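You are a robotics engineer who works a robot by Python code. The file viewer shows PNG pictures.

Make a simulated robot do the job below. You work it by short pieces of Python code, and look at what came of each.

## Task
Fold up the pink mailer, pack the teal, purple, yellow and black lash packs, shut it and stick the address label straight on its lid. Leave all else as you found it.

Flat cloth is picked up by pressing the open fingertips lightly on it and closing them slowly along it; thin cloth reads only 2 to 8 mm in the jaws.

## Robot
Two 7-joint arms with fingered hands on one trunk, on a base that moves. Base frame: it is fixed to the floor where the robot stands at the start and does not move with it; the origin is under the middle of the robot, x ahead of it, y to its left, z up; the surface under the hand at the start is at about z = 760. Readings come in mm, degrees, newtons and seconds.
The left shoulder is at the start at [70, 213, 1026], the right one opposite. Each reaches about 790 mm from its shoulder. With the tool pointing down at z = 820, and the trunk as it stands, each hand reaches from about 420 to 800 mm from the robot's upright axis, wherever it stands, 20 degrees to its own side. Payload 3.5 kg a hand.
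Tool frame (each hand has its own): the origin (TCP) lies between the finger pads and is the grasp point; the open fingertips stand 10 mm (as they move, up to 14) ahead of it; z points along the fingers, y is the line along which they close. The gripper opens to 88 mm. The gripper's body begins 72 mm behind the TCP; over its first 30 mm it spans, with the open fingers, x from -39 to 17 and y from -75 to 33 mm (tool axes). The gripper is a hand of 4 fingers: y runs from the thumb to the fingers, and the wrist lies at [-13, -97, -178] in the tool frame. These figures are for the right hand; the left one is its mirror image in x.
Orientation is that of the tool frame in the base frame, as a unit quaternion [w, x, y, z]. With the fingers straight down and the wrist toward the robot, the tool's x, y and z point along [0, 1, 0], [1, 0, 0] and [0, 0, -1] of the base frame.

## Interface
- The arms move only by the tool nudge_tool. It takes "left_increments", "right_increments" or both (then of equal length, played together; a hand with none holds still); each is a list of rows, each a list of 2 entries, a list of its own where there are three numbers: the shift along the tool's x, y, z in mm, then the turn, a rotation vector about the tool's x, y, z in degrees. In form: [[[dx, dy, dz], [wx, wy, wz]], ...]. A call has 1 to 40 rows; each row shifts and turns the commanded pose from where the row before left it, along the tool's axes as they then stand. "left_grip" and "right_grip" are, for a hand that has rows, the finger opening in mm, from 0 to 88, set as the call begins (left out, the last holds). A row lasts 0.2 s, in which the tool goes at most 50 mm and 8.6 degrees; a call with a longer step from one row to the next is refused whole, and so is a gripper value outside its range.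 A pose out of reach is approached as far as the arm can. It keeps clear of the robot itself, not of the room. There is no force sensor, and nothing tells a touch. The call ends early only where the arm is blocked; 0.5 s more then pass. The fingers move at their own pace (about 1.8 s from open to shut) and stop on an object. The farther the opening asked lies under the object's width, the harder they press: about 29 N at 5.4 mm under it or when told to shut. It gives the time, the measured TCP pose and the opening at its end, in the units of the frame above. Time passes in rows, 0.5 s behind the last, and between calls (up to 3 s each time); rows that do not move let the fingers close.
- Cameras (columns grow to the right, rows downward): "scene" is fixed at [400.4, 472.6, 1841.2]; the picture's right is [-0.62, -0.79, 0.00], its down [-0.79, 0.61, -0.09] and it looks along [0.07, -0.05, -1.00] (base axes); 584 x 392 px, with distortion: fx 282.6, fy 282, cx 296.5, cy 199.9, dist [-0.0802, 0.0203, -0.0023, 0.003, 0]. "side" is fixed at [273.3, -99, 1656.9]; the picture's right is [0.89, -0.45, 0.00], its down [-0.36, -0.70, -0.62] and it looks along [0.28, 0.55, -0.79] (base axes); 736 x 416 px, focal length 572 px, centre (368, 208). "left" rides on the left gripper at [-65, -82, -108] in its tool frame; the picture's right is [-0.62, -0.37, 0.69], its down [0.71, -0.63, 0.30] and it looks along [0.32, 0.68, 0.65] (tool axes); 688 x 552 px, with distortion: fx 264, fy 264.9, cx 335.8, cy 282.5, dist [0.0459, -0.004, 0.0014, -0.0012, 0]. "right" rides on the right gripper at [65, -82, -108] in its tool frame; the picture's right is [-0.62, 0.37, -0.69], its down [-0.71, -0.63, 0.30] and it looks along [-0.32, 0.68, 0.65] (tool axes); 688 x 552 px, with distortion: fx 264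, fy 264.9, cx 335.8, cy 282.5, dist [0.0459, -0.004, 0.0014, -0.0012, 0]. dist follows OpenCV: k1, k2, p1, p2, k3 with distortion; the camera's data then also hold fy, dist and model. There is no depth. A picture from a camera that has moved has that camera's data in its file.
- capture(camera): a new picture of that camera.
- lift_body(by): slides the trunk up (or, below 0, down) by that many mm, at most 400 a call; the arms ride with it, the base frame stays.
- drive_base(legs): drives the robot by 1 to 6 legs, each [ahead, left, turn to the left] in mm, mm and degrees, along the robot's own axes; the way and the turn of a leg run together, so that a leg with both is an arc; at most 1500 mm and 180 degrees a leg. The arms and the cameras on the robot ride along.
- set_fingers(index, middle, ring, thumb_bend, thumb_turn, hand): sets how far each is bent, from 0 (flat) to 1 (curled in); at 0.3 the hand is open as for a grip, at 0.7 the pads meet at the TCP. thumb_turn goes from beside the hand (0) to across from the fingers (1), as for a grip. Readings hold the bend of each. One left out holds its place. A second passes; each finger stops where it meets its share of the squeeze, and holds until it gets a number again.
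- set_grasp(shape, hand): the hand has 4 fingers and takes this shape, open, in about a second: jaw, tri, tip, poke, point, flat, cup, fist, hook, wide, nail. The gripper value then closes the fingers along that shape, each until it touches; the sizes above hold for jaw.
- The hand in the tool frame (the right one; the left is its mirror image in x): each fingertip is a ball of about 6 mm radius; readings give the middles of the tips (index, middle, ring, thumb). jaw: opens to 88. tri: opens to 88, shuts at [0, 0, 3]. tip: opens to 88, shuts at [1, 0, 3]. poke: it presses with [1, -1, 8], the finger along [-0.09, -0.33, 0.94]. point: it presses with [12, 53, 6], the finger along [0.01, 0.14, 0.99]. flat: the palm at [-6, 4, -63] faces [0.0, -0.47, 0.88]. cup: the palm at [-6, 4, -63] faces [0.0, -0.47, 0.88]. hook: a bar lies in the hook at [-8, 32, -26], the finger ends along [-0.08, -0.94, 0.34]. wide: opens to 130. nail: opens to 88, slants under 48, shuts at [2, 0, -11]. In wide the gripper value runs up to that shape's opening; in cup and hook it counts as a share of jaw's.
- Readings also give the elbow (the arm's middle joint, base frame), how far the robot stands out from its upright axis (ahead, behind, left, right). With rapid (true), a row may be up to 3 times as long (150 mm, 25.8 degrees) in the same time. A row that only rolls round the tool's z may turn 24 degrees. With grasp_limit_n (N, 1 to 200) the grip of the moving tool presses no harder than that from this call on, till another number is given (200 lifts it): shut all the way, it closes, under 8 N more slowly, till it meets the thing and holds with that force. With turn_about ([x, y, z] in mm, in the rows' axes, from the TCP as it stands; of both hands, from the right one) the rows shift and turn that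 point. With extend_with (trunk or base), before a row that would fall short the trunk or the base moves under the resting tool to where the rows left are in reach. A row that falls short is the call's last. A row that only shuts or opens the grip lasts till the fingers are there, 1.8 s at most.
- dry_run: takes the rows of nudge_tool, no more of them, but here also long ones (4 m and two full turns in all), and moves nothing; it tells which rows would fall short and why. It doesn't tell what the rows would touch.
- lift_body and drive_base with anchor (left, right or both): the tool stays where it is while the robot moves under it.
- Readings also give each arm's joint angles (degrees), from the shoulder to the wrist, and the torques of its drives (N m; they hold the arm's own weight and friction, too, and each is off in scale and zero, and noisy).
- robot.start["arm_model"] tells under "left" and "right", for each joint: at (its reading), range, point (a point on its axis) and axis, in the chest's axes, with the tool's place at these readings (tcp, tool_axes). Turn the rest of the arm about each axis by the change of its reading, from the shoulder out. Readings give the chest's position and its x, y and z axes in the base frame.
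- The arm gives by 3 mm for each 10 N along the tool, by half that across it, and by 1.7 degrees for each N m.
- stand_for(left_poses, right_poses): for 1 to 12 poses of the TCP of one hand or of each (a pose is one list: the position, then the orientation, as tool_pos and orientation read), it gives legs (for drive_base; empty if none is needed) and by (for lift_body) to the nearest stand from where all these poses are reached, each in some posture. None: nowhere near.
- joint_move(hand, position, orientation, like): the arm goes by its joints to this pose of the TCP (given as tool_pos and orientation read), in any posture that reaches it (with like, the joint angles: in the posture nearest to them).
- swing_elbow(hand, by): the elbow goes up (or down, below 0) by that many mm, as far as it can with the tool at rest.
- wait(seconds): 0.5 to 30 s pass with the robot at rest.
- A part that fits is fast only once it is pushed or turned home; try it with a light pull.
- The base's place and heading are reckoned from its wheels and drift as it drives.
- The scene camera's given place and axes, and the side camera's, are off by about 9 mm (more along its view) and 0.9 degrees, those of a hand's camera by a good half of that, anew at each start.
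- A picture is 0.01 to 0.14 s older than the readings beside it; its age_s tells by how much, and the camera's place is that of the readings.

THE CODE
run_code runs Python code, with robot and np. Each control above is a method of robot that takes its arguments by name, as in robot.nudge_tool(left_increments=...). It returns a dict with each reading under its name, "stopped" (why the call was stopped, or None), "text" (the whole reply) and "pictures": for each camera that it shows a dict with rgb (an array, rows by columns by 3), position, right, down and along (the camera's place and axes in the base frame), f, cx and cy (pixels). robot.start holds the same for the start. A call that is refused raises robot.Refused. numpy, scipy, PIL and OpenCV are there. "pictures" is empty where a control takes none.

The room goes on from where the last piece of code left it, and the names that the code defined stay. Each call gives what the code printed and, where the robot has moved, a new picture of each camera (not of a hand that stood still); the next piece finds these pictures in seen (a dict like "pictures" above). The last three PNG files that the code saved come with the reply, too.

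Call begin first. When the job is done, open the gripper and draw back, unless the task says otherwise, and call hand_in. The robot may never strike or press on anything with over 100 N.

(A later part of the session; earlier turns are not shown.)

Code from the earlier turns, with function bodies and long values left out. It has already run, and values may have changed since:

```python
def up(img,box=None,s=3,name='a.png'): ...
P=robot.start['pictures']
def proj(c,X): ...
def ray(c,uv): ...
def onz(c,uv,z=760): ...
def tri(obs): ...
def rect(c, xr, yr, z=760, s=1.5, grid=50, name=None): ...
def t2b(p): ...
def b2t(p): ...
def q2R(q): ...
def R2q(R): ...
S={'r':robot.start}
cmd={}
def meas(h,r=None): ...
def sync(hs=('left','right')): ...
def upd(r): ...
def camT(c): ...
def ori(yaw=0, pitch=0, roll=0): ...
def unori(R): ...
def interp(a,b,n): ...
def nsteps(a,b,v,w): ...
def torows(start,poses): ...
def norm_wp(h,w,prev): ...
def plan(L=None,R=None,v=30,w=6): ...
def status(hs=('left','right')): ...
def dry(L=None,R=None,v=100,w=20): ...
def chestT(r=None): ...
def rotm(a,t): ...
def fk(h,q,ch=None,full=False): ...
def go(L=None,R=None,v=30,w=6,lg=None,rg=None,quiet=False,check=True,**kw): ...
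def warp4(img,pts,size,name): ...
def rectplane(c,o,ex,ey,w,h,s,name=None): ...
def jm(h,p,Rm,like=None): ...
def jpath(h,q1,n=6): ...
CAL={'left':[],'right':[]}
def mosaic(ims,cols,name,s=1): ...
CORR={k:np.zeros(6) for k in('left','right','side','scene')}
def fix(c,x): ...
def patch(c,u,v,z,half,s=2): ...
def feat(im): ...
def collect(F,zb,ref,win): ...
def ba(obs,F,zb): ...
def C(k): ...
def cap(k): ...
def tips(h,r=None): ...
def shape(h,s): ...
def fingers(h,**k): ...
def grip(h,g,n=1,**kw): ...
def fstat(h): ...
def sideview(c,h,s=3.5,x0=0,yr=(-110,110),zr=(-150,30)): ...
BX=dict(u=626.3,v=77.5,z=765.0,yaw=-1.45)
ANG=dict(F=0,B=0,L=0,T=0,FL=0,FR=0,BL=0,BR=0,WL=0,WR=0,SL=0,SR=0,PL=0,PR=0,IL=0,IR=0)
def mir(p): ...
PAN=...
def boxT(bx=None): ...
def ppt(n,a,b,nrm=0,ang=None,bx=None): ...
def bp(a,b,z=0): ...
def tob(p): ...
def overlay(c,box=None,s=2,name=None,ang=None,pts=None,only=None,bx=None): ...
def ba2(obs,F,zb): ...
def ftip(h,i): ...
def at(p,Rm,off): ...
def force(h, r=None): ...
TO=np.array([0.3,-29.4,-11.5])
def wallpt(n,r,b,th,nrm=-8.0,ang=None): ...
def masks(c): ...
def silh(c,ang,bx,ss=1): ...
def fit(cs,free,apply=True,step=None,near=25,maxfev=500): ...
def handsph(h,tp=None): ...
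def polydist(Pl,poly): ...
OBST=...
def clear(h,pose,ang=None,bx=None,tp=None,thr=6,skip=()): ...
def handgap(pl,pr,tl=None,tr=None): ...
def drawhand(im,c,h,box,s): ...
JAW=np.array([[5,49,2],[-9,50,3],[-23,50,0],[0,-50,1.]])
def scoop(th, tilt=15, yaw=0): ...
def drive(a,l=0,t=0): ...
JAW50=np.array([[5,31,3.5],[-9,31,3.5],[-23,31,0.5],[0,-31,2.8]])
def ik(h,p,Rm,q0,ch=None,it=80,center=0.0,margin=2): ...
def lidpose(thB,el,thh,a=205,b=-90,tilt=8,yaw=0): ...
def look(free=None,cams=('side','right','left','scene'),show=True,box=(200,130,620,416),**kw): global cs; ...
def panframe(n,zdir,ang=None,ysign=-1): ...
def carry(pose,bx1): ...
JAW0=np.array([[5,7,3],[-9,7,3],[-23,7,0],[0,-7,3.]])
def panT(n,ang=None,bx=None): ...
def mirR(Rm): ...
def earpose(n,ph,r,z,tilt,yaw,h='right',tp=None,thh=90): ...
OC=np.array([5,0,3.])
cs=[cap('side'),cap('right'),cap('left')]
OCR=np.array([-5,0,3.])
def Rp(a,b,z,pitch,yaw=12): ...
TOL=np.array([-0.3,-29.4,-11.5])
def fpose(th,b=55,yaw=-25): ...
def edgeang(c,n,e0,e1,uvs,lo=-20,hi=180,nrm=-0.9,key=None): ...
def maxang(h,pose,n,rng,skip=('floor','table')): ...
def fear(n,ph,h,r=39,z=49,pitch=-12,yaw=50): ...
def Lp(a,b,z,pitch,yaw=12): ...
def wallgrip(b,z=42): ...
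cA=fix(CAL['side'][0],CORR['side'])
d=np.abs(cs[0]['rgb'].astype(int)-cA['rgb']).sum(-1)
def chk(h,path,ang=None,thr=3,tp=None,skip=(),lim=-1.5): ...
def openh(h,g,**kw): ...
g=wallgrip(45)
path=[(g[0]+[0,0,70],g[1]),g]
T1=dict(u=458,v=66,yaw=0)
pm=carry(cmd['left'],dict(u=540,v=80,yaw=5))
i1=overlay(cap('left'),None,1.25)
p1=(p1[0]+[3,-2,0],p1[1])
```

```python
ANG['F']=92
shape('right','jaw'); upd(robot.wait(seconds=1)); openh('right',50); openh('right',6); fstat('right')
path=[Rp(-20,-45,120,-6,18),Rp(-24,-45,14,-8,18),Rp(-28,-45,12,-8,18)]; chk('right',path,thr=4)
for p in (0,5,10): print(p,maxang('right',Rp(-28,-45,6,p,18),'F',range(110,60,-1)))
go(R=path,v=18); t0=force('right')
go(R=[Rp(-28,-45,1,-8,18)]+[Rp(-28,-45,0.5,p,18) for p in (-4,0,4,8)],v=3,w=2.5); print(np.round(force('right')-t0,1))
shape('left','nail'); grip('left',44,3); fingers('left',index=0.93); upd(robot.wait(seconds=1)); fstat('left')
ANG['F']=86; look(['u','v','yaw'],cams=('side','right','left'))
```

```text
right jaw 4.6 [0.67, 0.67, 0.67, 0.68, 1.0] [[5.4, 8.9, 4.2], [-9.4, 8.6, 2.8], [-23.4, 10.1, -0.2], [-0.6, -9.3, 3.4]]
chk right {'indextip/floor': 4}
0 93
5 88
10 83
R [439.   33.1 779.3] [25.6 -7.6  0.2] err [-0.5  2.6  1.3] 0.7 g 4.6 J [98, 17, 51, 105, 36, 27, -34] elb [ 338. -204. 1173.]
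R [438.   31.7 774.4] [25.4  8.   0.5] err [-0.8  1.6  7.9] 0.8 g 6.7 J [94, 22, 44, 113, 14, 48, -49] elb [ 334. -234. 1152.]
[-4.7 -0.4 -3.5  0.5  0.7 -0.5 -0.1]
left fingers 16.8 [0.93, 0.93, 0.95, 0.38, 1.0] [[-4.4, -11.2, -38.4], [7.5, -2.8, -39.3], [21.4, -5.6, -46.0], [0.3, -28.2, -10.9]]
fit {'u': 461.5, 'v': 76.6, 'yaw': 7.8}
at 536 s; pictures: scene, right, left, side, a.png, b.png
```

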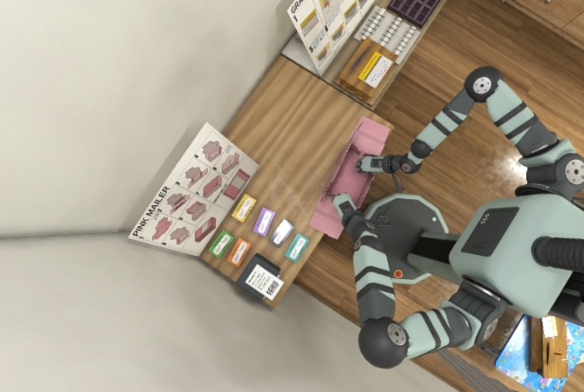

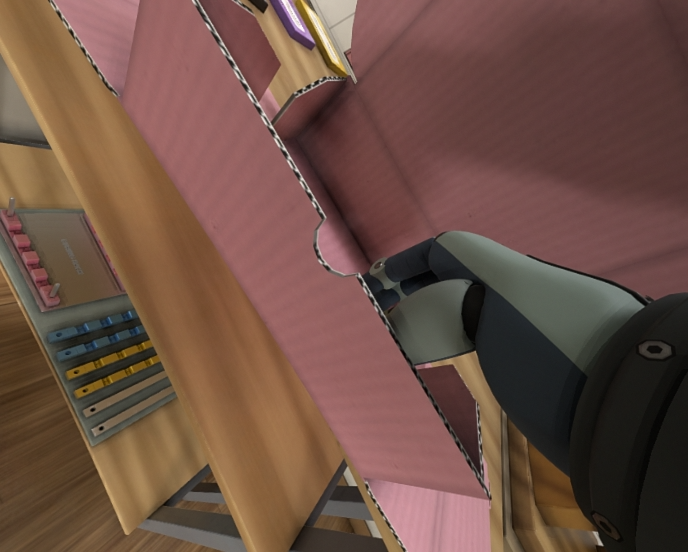

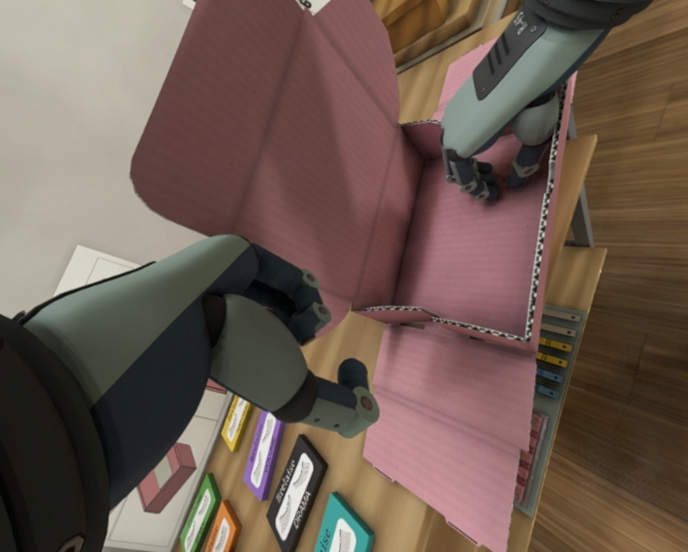

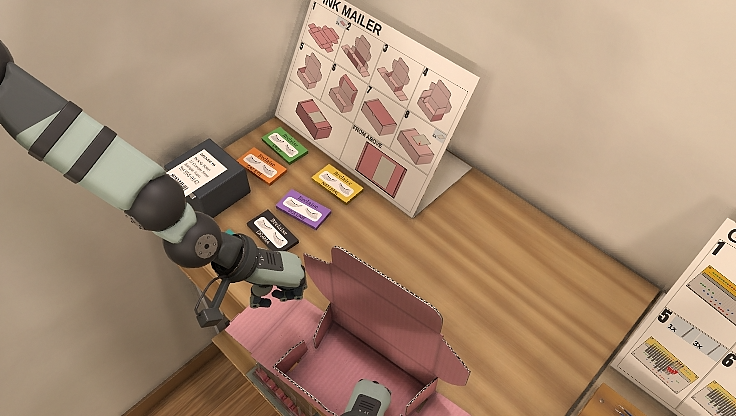

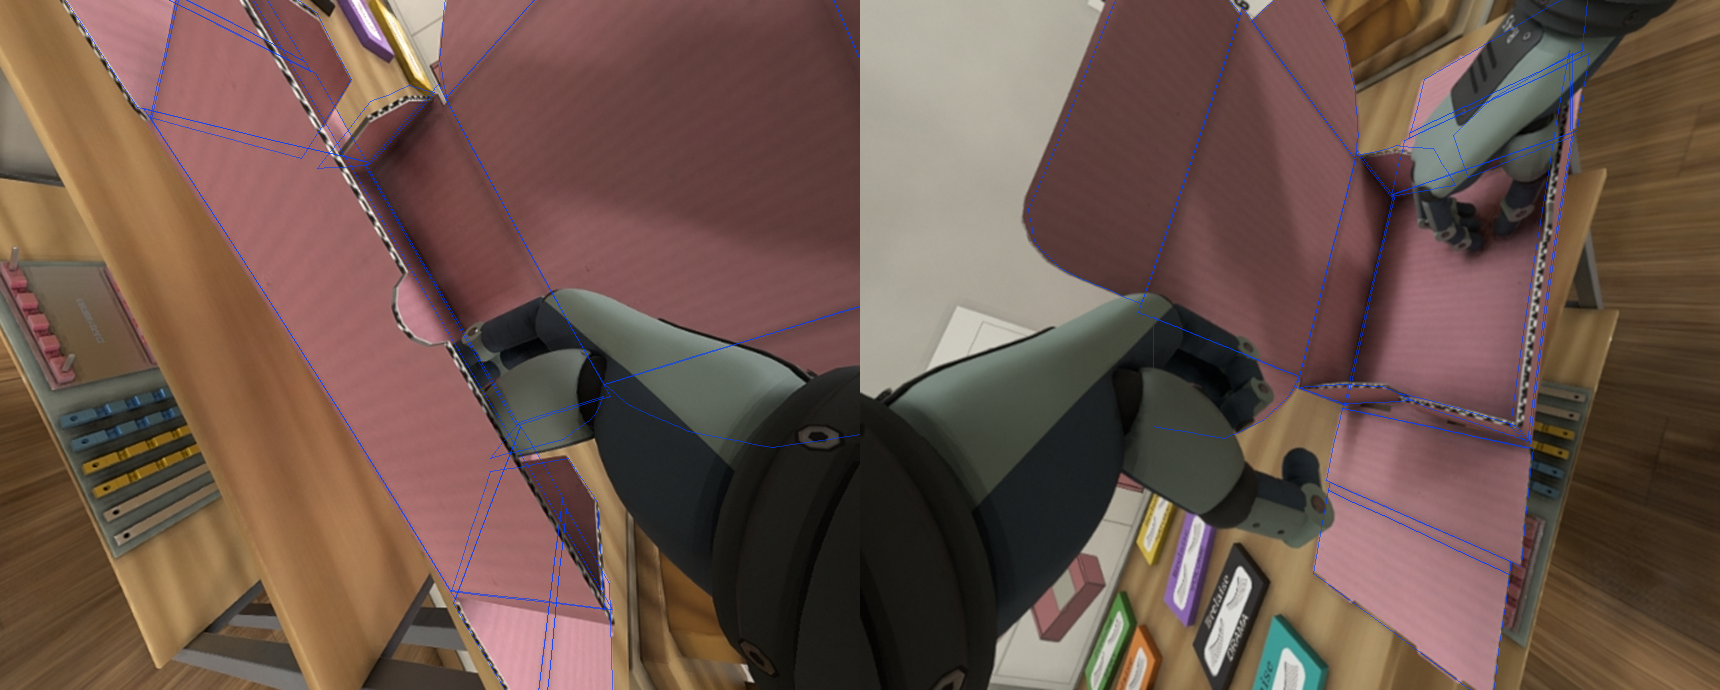

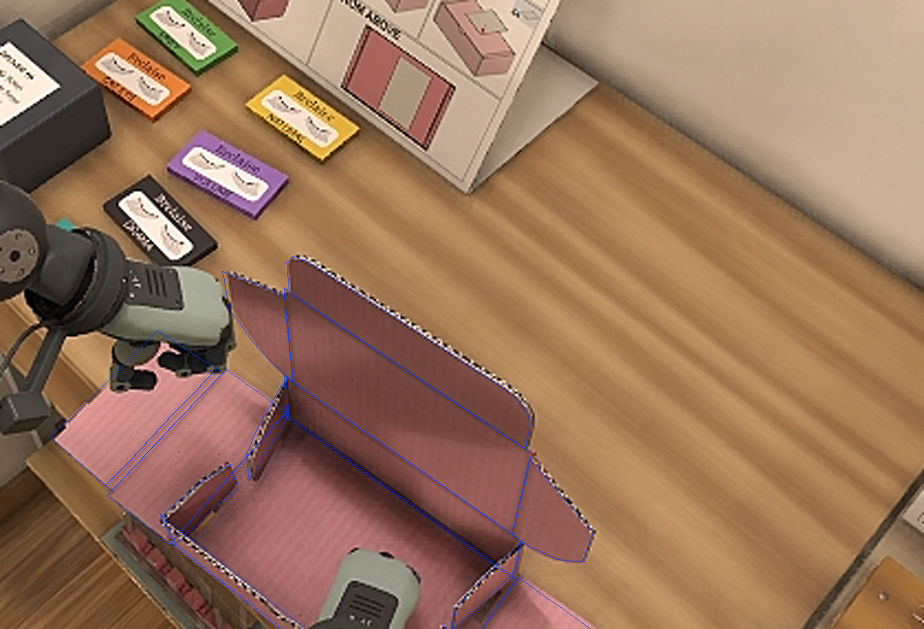

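```python
status()
print(BX, ANG)
```

```text
L [439.9 198.3 901.5] [-30.3  -0.1  -0.2] err [-0.1 -1.7  1.5] 0.4 g 16.8 J [130, 32, 30, 125, 19, 19, -43] elb [ 262.  425. 1302.]
R [438.4  34.  774.2] [25.4  8.1  0.5] err [-0.4  3.9  7.7] 0.8 g 7.0 J [94, 22, 44, 113, 13, 48, -49] elb [ 334. -234. 1152.]
{'u': np.float64(461.5072744879061), 'v': np.float64(76.63838294167843), 'z': 763.0, 'yaw': np.float64(7.786016588154711)} {'F': 86, 'B': np.float64(88.49485880273369), 'L': np.float64(1.7086545301614464), 'T': 0, 'FL': 98, 'FR': 99, 'BL': 101, 'BR': 101, 'WL': np.float64(3.2304287662135245), 'WR': 10, 'SL': 0, 'SR': 0, 'PL': 0, 'PR': 0, 'IL': 0, 'IR': 0}
at 536 s; pictures: none, as the robot has not moved
```

```python
look()
for k,v in PAN.items(): print(k,v)
print(OBST, TOL, TO, OC, OCR)
print(S['r']['text'])
```

```text
floor (None, None, None, [(-65.7, -109), (65.7, -109), (65.7, 109), (-65.7, 109)])
F ('floor', (-65.7, 0), (-1, 0), [(-65.7, -106), (-128.7, -106), (-128.7, 106), (-65.7, 106)])
B ('floor', (65.7, 0), (1, 0), [(65.7, -106), (131, -106), (131, 106), (65.7, 106)])
L ('B', (131, 0), (1, 0), [(131, -97.5), (258.7, -97.5), (258.7, 97.5), (131, 97.5)])
T ('L', (258.7, 0), (1, 0), [(258.7, -93), (294, -93), (306, -87), (312, -75), (312, 75), (306, 87), (294, 93), (258.7, 93)])
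FL ('F', (0, 106), (0, 1), [(-67.5, 106), (-67.5, 168), (-112, 168), (-125, 143), (-127, 106)])
BL ('B', (0, 106), (0, 1), [(68.5, 106), (68.5, 168), (112, 168), (125, 143), (127, 106)])
WL ('L', (0, 97.5), (0, 1), [(131.5, 97.5), (138, 114), (158, 136), (186, 152), (233, 152), (251, 97.5)])
SL ('floor', (0, 109), (0, 1), [(-67.5, 109), (67.5, 109), (67.5, 172), (-67.5, 172)])
PL ('SL', (0, 172), (0, 1), [(-63, 172), (63, 172), (63, 178.5), (-63, 178.5)])
IL ('PL', (0, 178.5), (0, 1), [(-63, 178.5), (63, 178.5), (60.5, 240.5), (-60.5, 240.5)])
FR ('F', (0, -106), (0, -1), [(-67.5, -106), (-67.5, -168), (-112, -168), (-125, -143), (-127, -106)])
BR ('B', (0, -106), (0, -1), [(68.5, -106), (68.5, -168), (112, -168), (125, -143), (127, -106)])
WR ('L', (0, -97.5), (0, -1), [(131.5, -97.5), (138, -114), (158, -136), (186, -152), (233, -152), (251, -97.5)])
SR ('floor', (0, -109), (0, -1), [(-67.5, -109), (67.5, -109), (67.5, -172), (-67.5, -172)])
PR ('SR', (0, -172), (0, -1), [(-63, -172), (63, -172), (63, -178.5), (-63, -178.5)])
IR ('PR', (0, -178.5), (0, -1), [(-63, -178.5), (63, -178.5), (60.5, -240.5), (-60.5, -240.5)])
{'table': ((421, -190, 730), (965, 660, 761.2)), 'desk2': ((525, -900, 600), (965, -190, 765)), 'wbox': ((545, -420, 760), (760, -205, 830)), 'packs': ((450, 348, 760), (770, 625, 778)), 'printer': ((470, 500, 760), (610, 630, 850)), 'tray': ((380, -190, 560), (900, 600, 670))} [ -0.3 -29.4 -11.5] [  0.3 -29.4 -11.5] [5. 0. 3.] [-5.  0.  3.]
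t: 536.1
left_tool_pos: [358.8, 322.7, 901.5]
left_orientation: [0.0, 0.78, 0.625, -0.002]
left_grip_width: 16.8
left_shape: fingers
left_bend: [0.93, 0.93, 0.95, 0.38, 1.0]
left_fingertips: [[-4.4, -11.2, -38.4], [7.5, -2.8, -39.3], [21.4, -5.6, -46.0], [0.3, -28.2, -10.9]]
left_joint angles: [130.1, 31.5, 30.2, 125.4, 18.8, 18.6, -42.6]
left_joint torques: [15.35, -1.34, 3.13, -1.46, -0.5, 0.3, 0.07]
left_elbow: [120.6, 484.4, 1301.7]
right_tool_pos: [407.3, 165.7, 774.2]
right_orientation: [0.024, 0.397, 0.915, 0.067]
right_grip_width: 7.0
right_shape: jaw
right_bend: [0.68, 0.67, 0.67, 0.67, 1.0]
right_fingertips: [[4.6, 9.4, 3.2], [-9.4, 8.6, 2.8], [-23.4, 10.1, -0.2], [-0.4, -9.5, 2.5]]
right_joint angles: [94.0, 22.2, 44.1, 113.0, 13.3, 48.0, -48.8]
right_joint torques: [7.47, -0.07, 1.95, 0.75, 0.47, -0.43, -0.1]
right_elbow: [389.0, -121.5, 1151.9]
trunk travel left (down, up): [-719.0, 121.0]
robot x, y, heading: [-39.9, 63.3, 17.7]
stands out: [505.0, 265.0, 428.0, 376.0]
chest position: [-39.2, 62.9, 1152.8]
chest axes: [[0.9524, 0.3048, -0.0017], [-0.3048, 0.9524, -0.0004], [0.0015, 0.0009, 1.0]]
at 536 s; pictures: a.png, b.png
```

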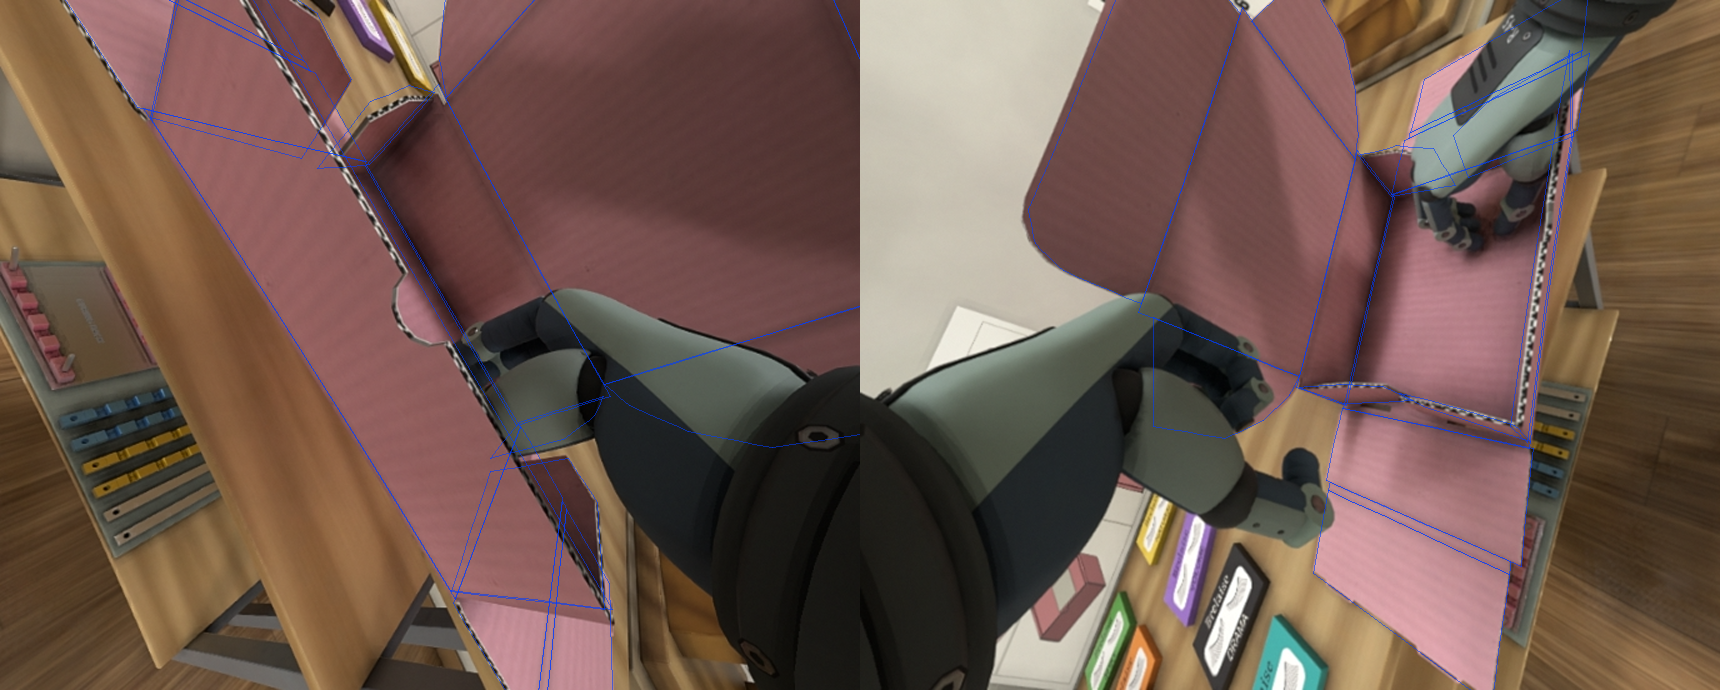

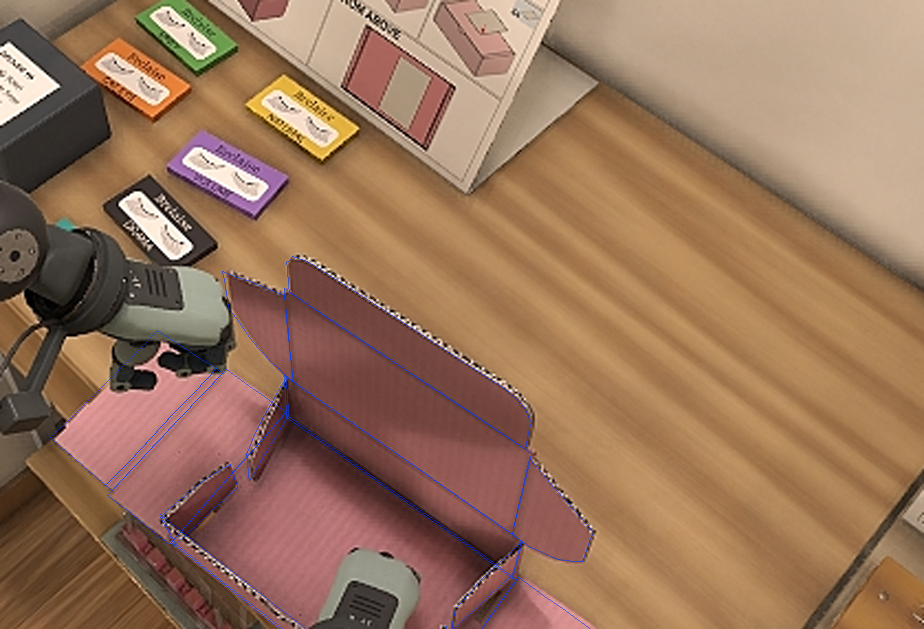

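```python
print(JAW, JAW50, JAW0)
def Rh(a,b,z,pitch=0,yaw=0): return at(bp(a,b,z),ori(BX['yaw']+yaw,pitch),np.array([-5,0,2.]))
for a in (0,3,6,9):
    p=Rh(a,-45,6)
    print(a, clear('right',p,{'F':90},tp=JAW,thr=12,skip=('floor','table')))
go(R=[Rp(-28,-45,14,8,18)],v=10,quiet=True)
go(R=[Rp(-8,-45,18,3,5),Rh(-3,-45,18)],v=10,w=4)
look()
```

```text
[[  5.  49.   2.]
 [ -9.  50.   3.]
 [-23.  50.   0.]
 [  0. -50.   1.]] [[  5.   31.    3.5]
 [ -9.   31.    3.5]
 [-23.   31.    0.5]
 [  0.  -31.    2.8]] [[  5.   7.   3.]
 [ -9.   7.   3.]
 [-23.   7.   0.]
 [  0.  -7.   3.]]
0 {'thumb/F': 9, 'thumbtip/F': 9, 'index/B': 4, 'indextip/B': 10, 'middle/B': 5, 'middletip/B': 9, 'ring/B': 1, 'ringtip/B': 9, 'ring/L': 12}
3 {'thumb/F': 12, 'thumbtip/F': 12, 'index/B': 1, 'indextip/B': 7, 'middle/B': 2, 'middletip/B': 6, 'ring/B': -2, 'ringtip/B': 6, 'index/L': 11, 'ring/L': 9}
6 {'index/B': -2, 'indextip/B': 4, 'middle/B': -1, 'middletip/B': 3, 'ring/B': -5, 'ringtip/B': 3, 'index/L': 9, 'middle/L': 10, 'ring/L': 7}
9 {'index/B': -5, 'indextip/B': 1, 'middle/B': -4, 'middletip/B': 0, 'ring/B': -8, 'ringtip/B': 0, 'index/L': 6, 'middle/L': 7, 'ring/L': 4}
R [463.8  38.3 783.4] [7.  0.2 0.4] err [-0.2  1.7  0.4] 0.8 g 7.7 J [90, 15, 61, 102, 52, 42, -15] elb [ 340. -191. 1144.]
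at 539 s; pictures: scene, right, side, a.png, b.png
```

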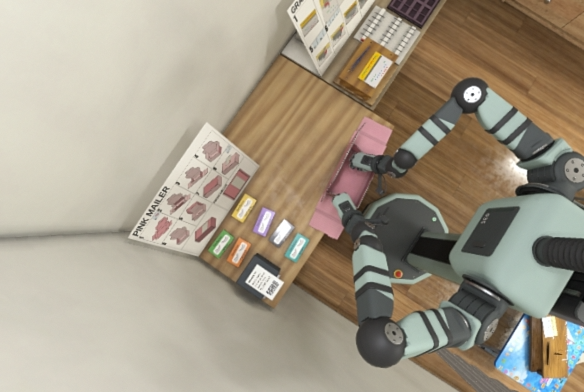

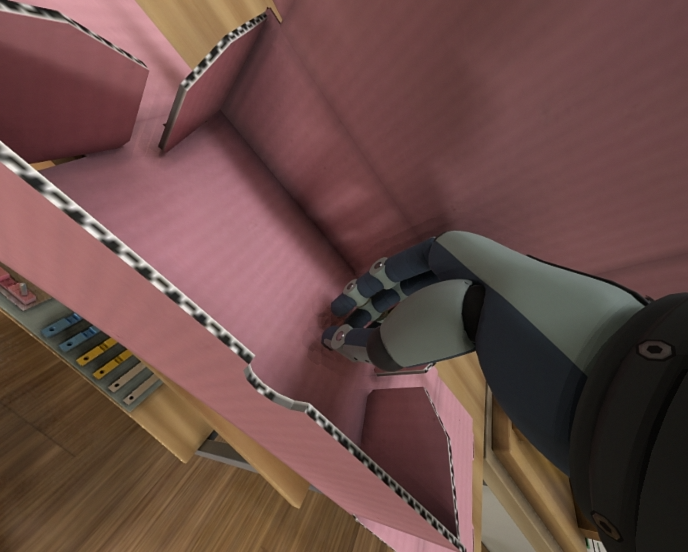

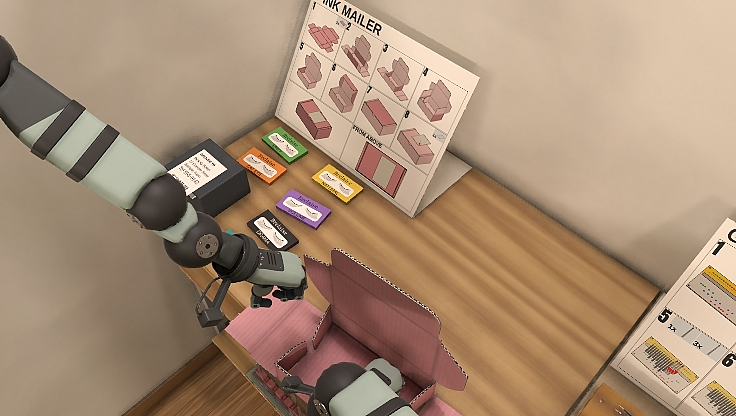

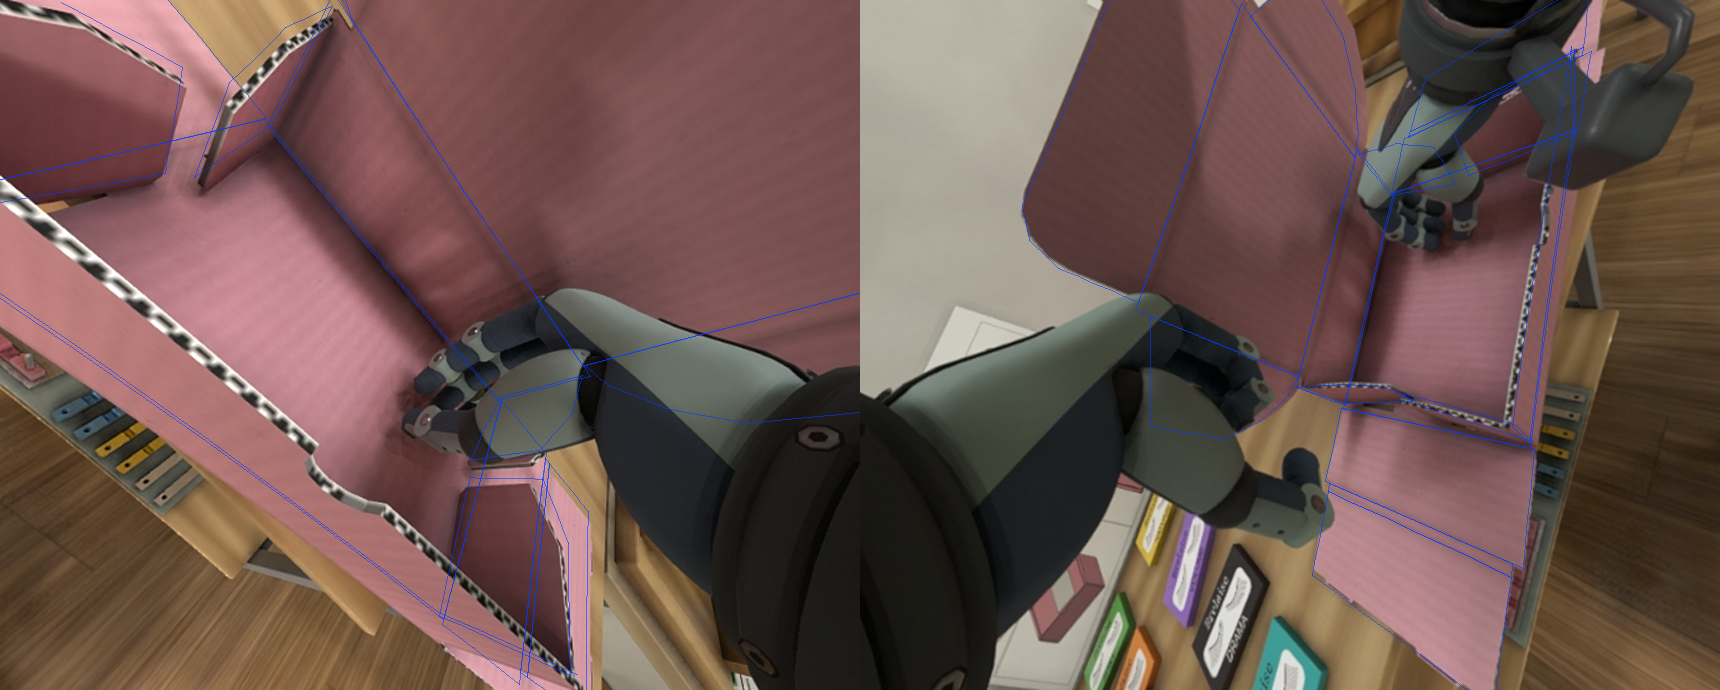

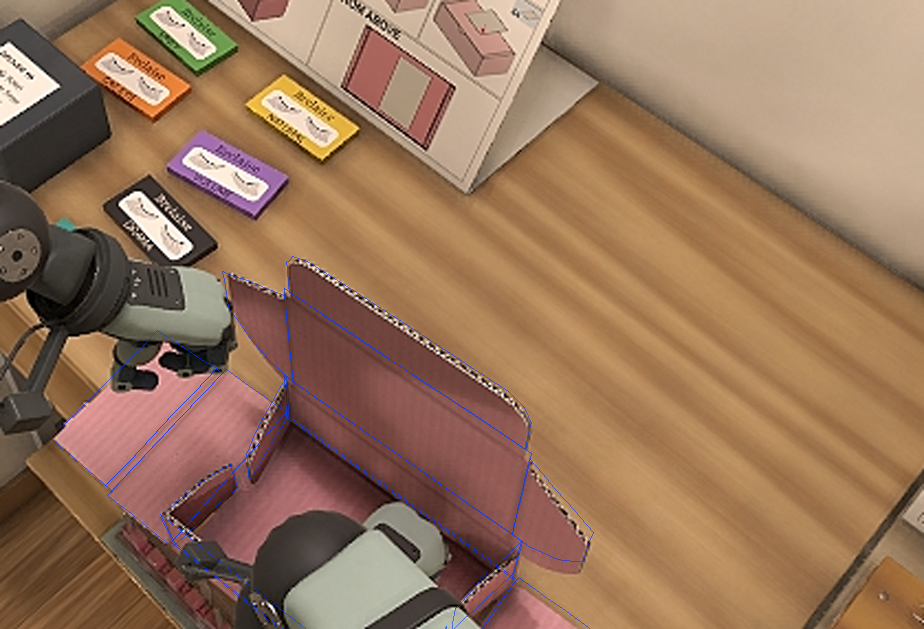

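```python
look(['u','v','yaw','B','L','WL','WR'],show=False)
cr,cl=cs[1],cs[2]
print(edgeang(cr,'F',(-128.7,-106),(-128.7,106),[(5,150),(130,250),(245,355),(305,407),(400,492)],70,110))
print(edgeang(cl,'F',(-128.7,-106),(-128.7,106),np.array([(1513-860,420),(1522-860,330),(1535-860,250)])/1.25,70,110))
ANG['F']=93
look()
```

```text
fit {'u': 456.6, 'v': 74.1, 'yaw': 6.8, 'B': 85.7, 'L': 4.6, 'WL': 9.8, 'WR': 15.7}
(np.float64(91.0), np.float64(2.3))
(np.float64(91.5), np.float64(1.9))
at 539 s; pictures: a.png, b.png
```

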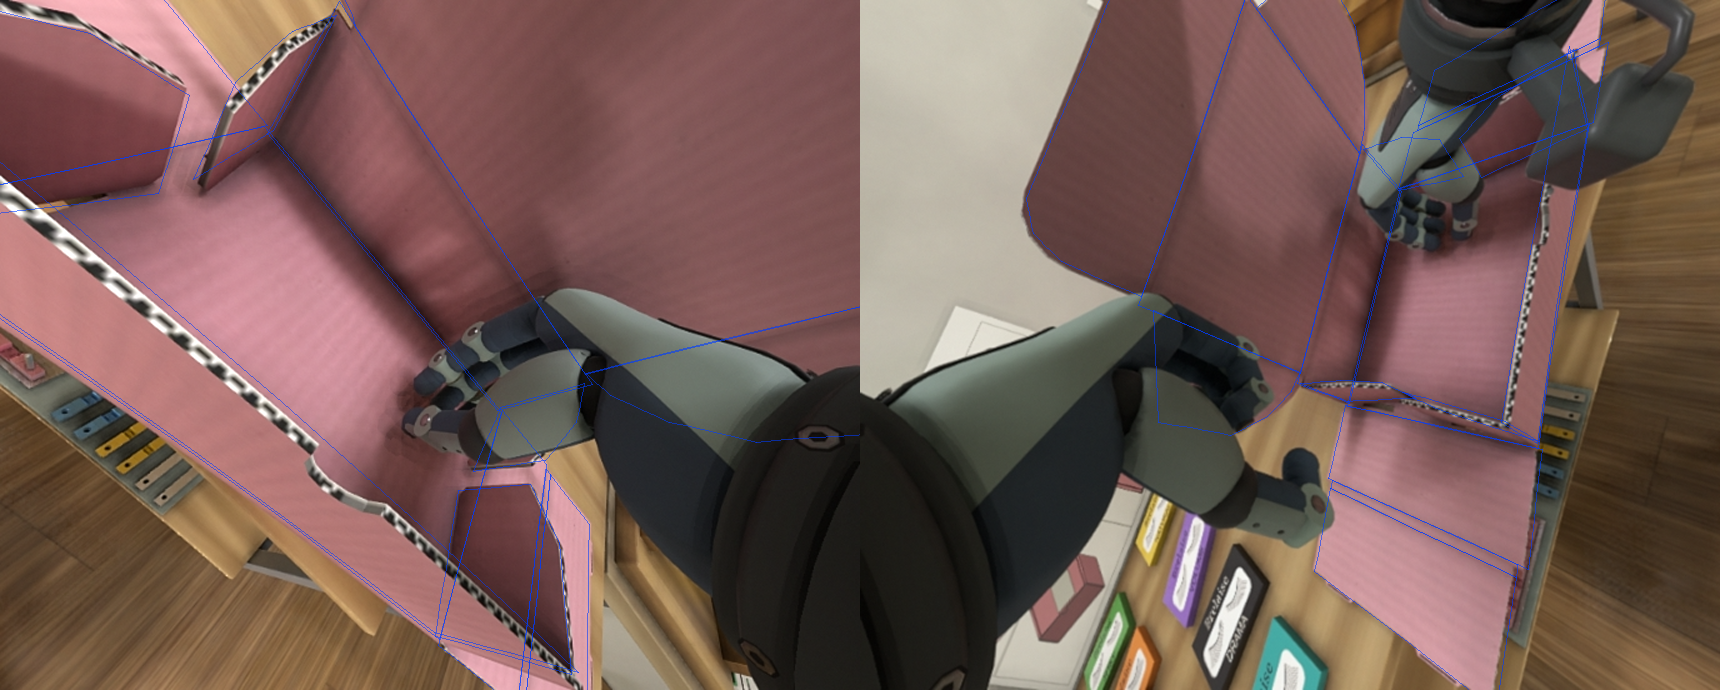

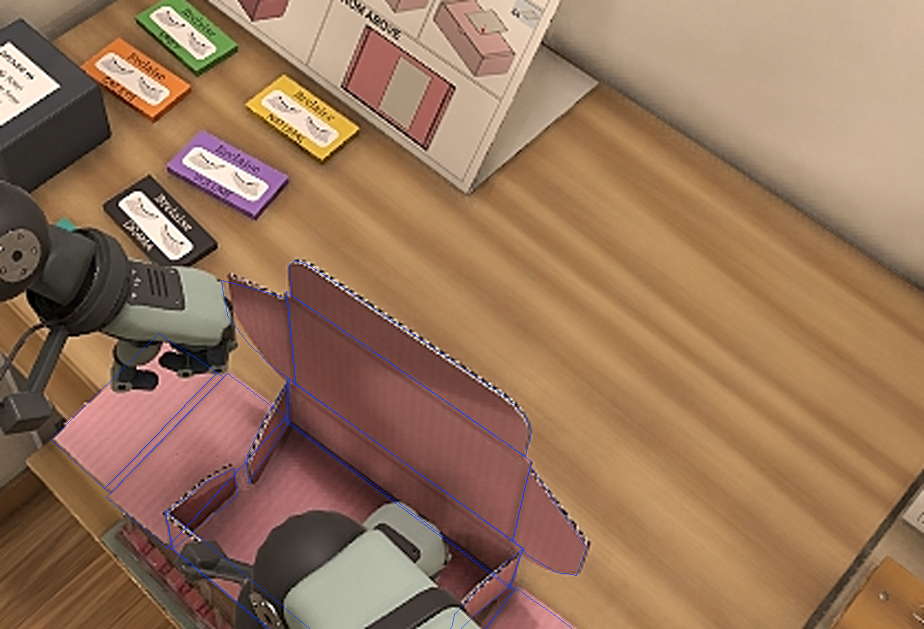

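```python
BX.update(u=458.5,v=75,yaw=7.2); ANG.update(F=92,B=87,L=3.5,WL=8,WR=14)
for a,p,y in [(-20,5,10),(-20,10,10),(-20,15,10),(-20,20,10),(-25,15,10),(-25,18,10)]:
    print(a,p,y,maxang('right',Rp(a,-45,6,p,y),'F',np.arange(100,60,-1)))
for a,p,y in [(12,5,0),(12,0,0),(15,0,0),(18,0,0),(18,-4,0),(22,0,0),(22,5,0),(25,5,0),(25,0,0)]:
    print(a,p,y,maxang('right',Rp(a,-45,6,p,y),'B',np.arange(100,60,-1)), clear('right',Rp(a,-45,6,p,y),thr=8,skip=('floor','table')))
print('ref',maxang('right',Rp(-28,-45,6,8,18),'F',np.arange(100,60,-1)))
```

```text
-20 5 10 95
-20 10 10 90
-20 15 10 85
-20 20 10 81
-25 15 10 81
-25 18 10 78
12 5 0 100 {}
12 0 0 100 {}
15 0 0 97 {}
18 0 0 94 {'ring/B': 6, 'palm/L': 8}
18 -4 0 91 {'palm/B': 8, 'index/B': 7, 'middle/B': 7, 'ring/B': 4, 'palm/L': 3, 'index/L': 5, 'middle/L': 5, 'ring/L': 5}
22 0 0 90 {'index/B': 7, 'middle/B': 7, 'ring/B': 2, 'palm/L': 4, 'index/L': 6, 'middle/L': 6, 'ring/L': 5}
22 5 0 94 {'ring/B': 5}
25 5 0 90 {'index/B': 8, 'ring/B': 2, 'palm/L': 8, 'ring/L': 7}
25 0 0 86 {'index/B': 4, 'middle/B': 4, 'ring/B': -1, 'palm/L': 1, 'index/L': 3, 'middle/L': 3, 'ring/L': 2}
ref 85
at 539 s; pictures: none, as the robot has not moved
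```

```python
go(R=[Rp(-23,-40,14,6,10)],v=10,w=4,quiet=True)
go(R=[Rp(-23,-40,-1,6,10)],v=5,w=4)
go(R=[Rp(-23,-40,-1,18,10)],v=5,w=2)
c=cap('left'); im1=overlay(c,None,1.25,ang={'F':80})
go(R=[Rp(-23,-40,-1,6,10)],v=5,w=3,quiet=True)
go(R=[Rp(-23,-40,14,6,10),Rp(5,-40,16,4,5)],v=8,w=3)
look(['u','v','yaw'],show=False)
ANG['F']=89
mosaic([im1,overlay(cs[2],None,1.25)],2,'a.png'); overlay(cs[1],None,1.25,'b.png')
```

```text
R [439.8  39.5 773.8] [16.5  6.2  0.5] err [0.9 2.4 8.8] 0.8 g 8.1 J [90, 19, 53, 110, 33, 52, -31] elb [ 337. -215. 1137.]
R [436.4  39.2 774.9] [16.1 18.1  1.1] err [-2.   2.2 10. ] 1.3 g 6.3 J [92, 14, 36, 114, 3, 67, -42] elb [ 341. -196. 1145.]
R [467.6  42.3 784.2] [11.6  3.8  0.4] err [0.4 1.6 2.2] 0.7 g 7.5 J [89, 18, 61, 105, 46, 46, -24] elb [ 340. -206. 1135.]
fit {'u': 457.2, 'v': 74.4, 'yaw': 6.9}
at 545 s; pictures: scene, right, side, a.png, b.png
```

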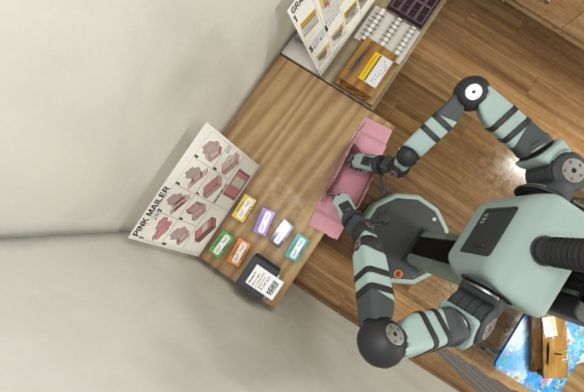

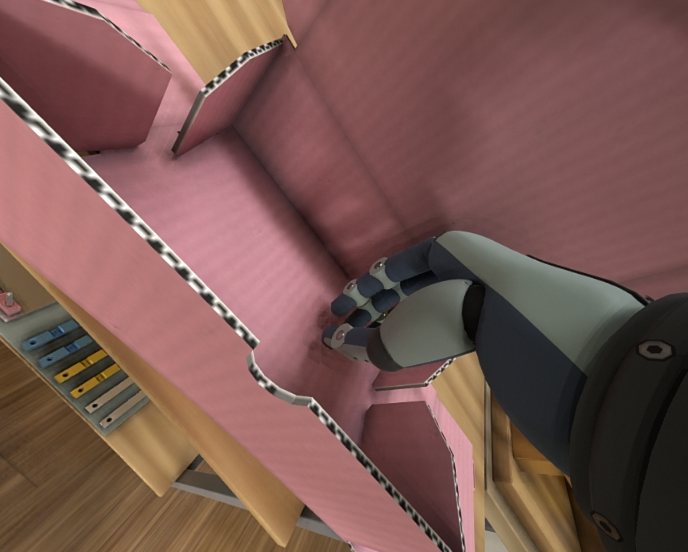

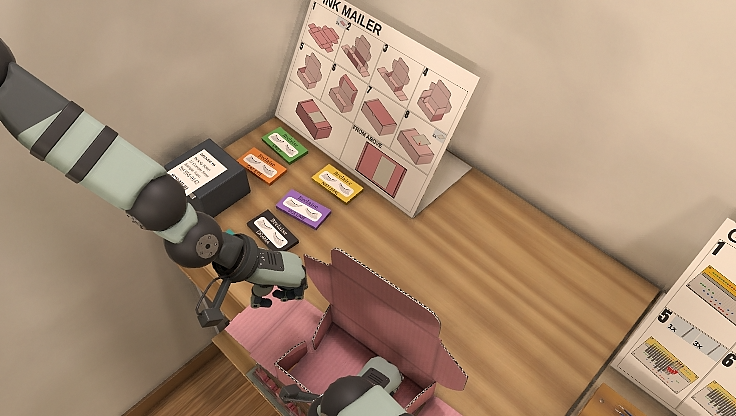

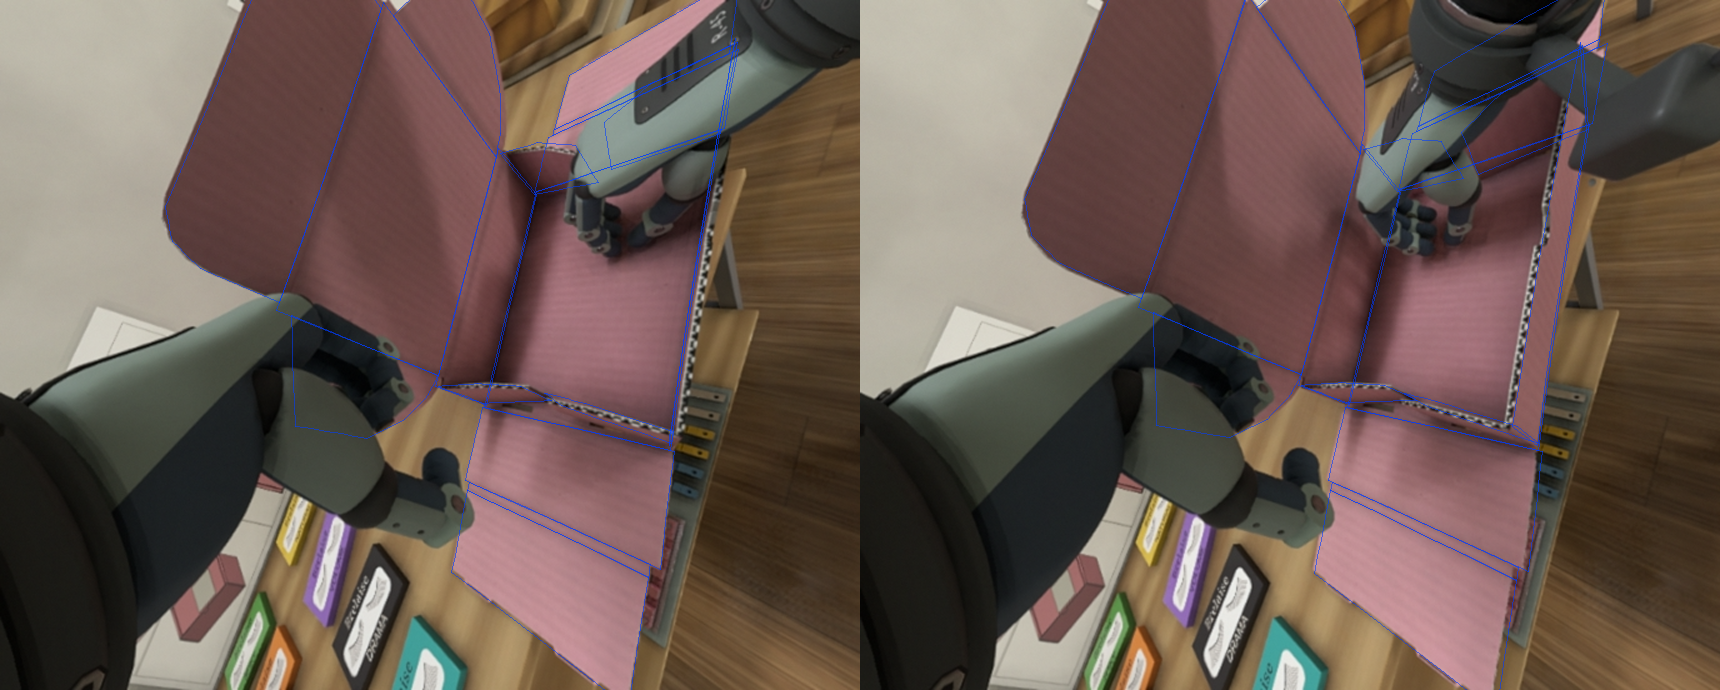

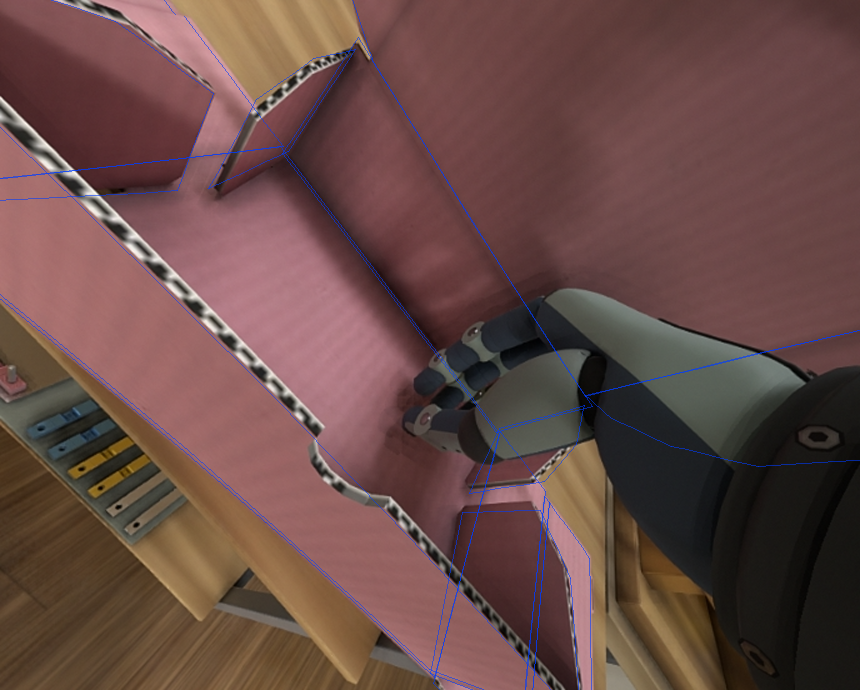

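```python
ANG['F']=91.5
c0=cap('side')
go(R=[Rp(25,-45,14,7,0)],v=8,w=3,quiet=True)
go(R=[Rp(25,-45,-3,7,0)],v=5,w=3)
go(R=[Rp(25,-45,-3,-2,0)],v=5,w=2)
look(['B','L','WL','WR'])
```

```text
R [487.2  40.5 774.6] [6.6 7.4 0.7] err [ 0.7  2.8 11.6] 0.8 g 7.1 J [87, 16, 61, 100, 45, 51, -22] elb [ 339. -199. 1117.]
R [488.7  39.6 772.2] [ 6.  -1.6  0.3] err [1.7 1.9 9.2] 1.1 g 6.8 J [88, 15, 64, 94, 51, 38, -22] elb [ 341. -194. 1122.]
fit {'B': 84.7, 'L': 0.9, 'WL': -2.7, 'WR': 12.5}
at 549 s; pictures: scene, right, side, a.png, b.png
```

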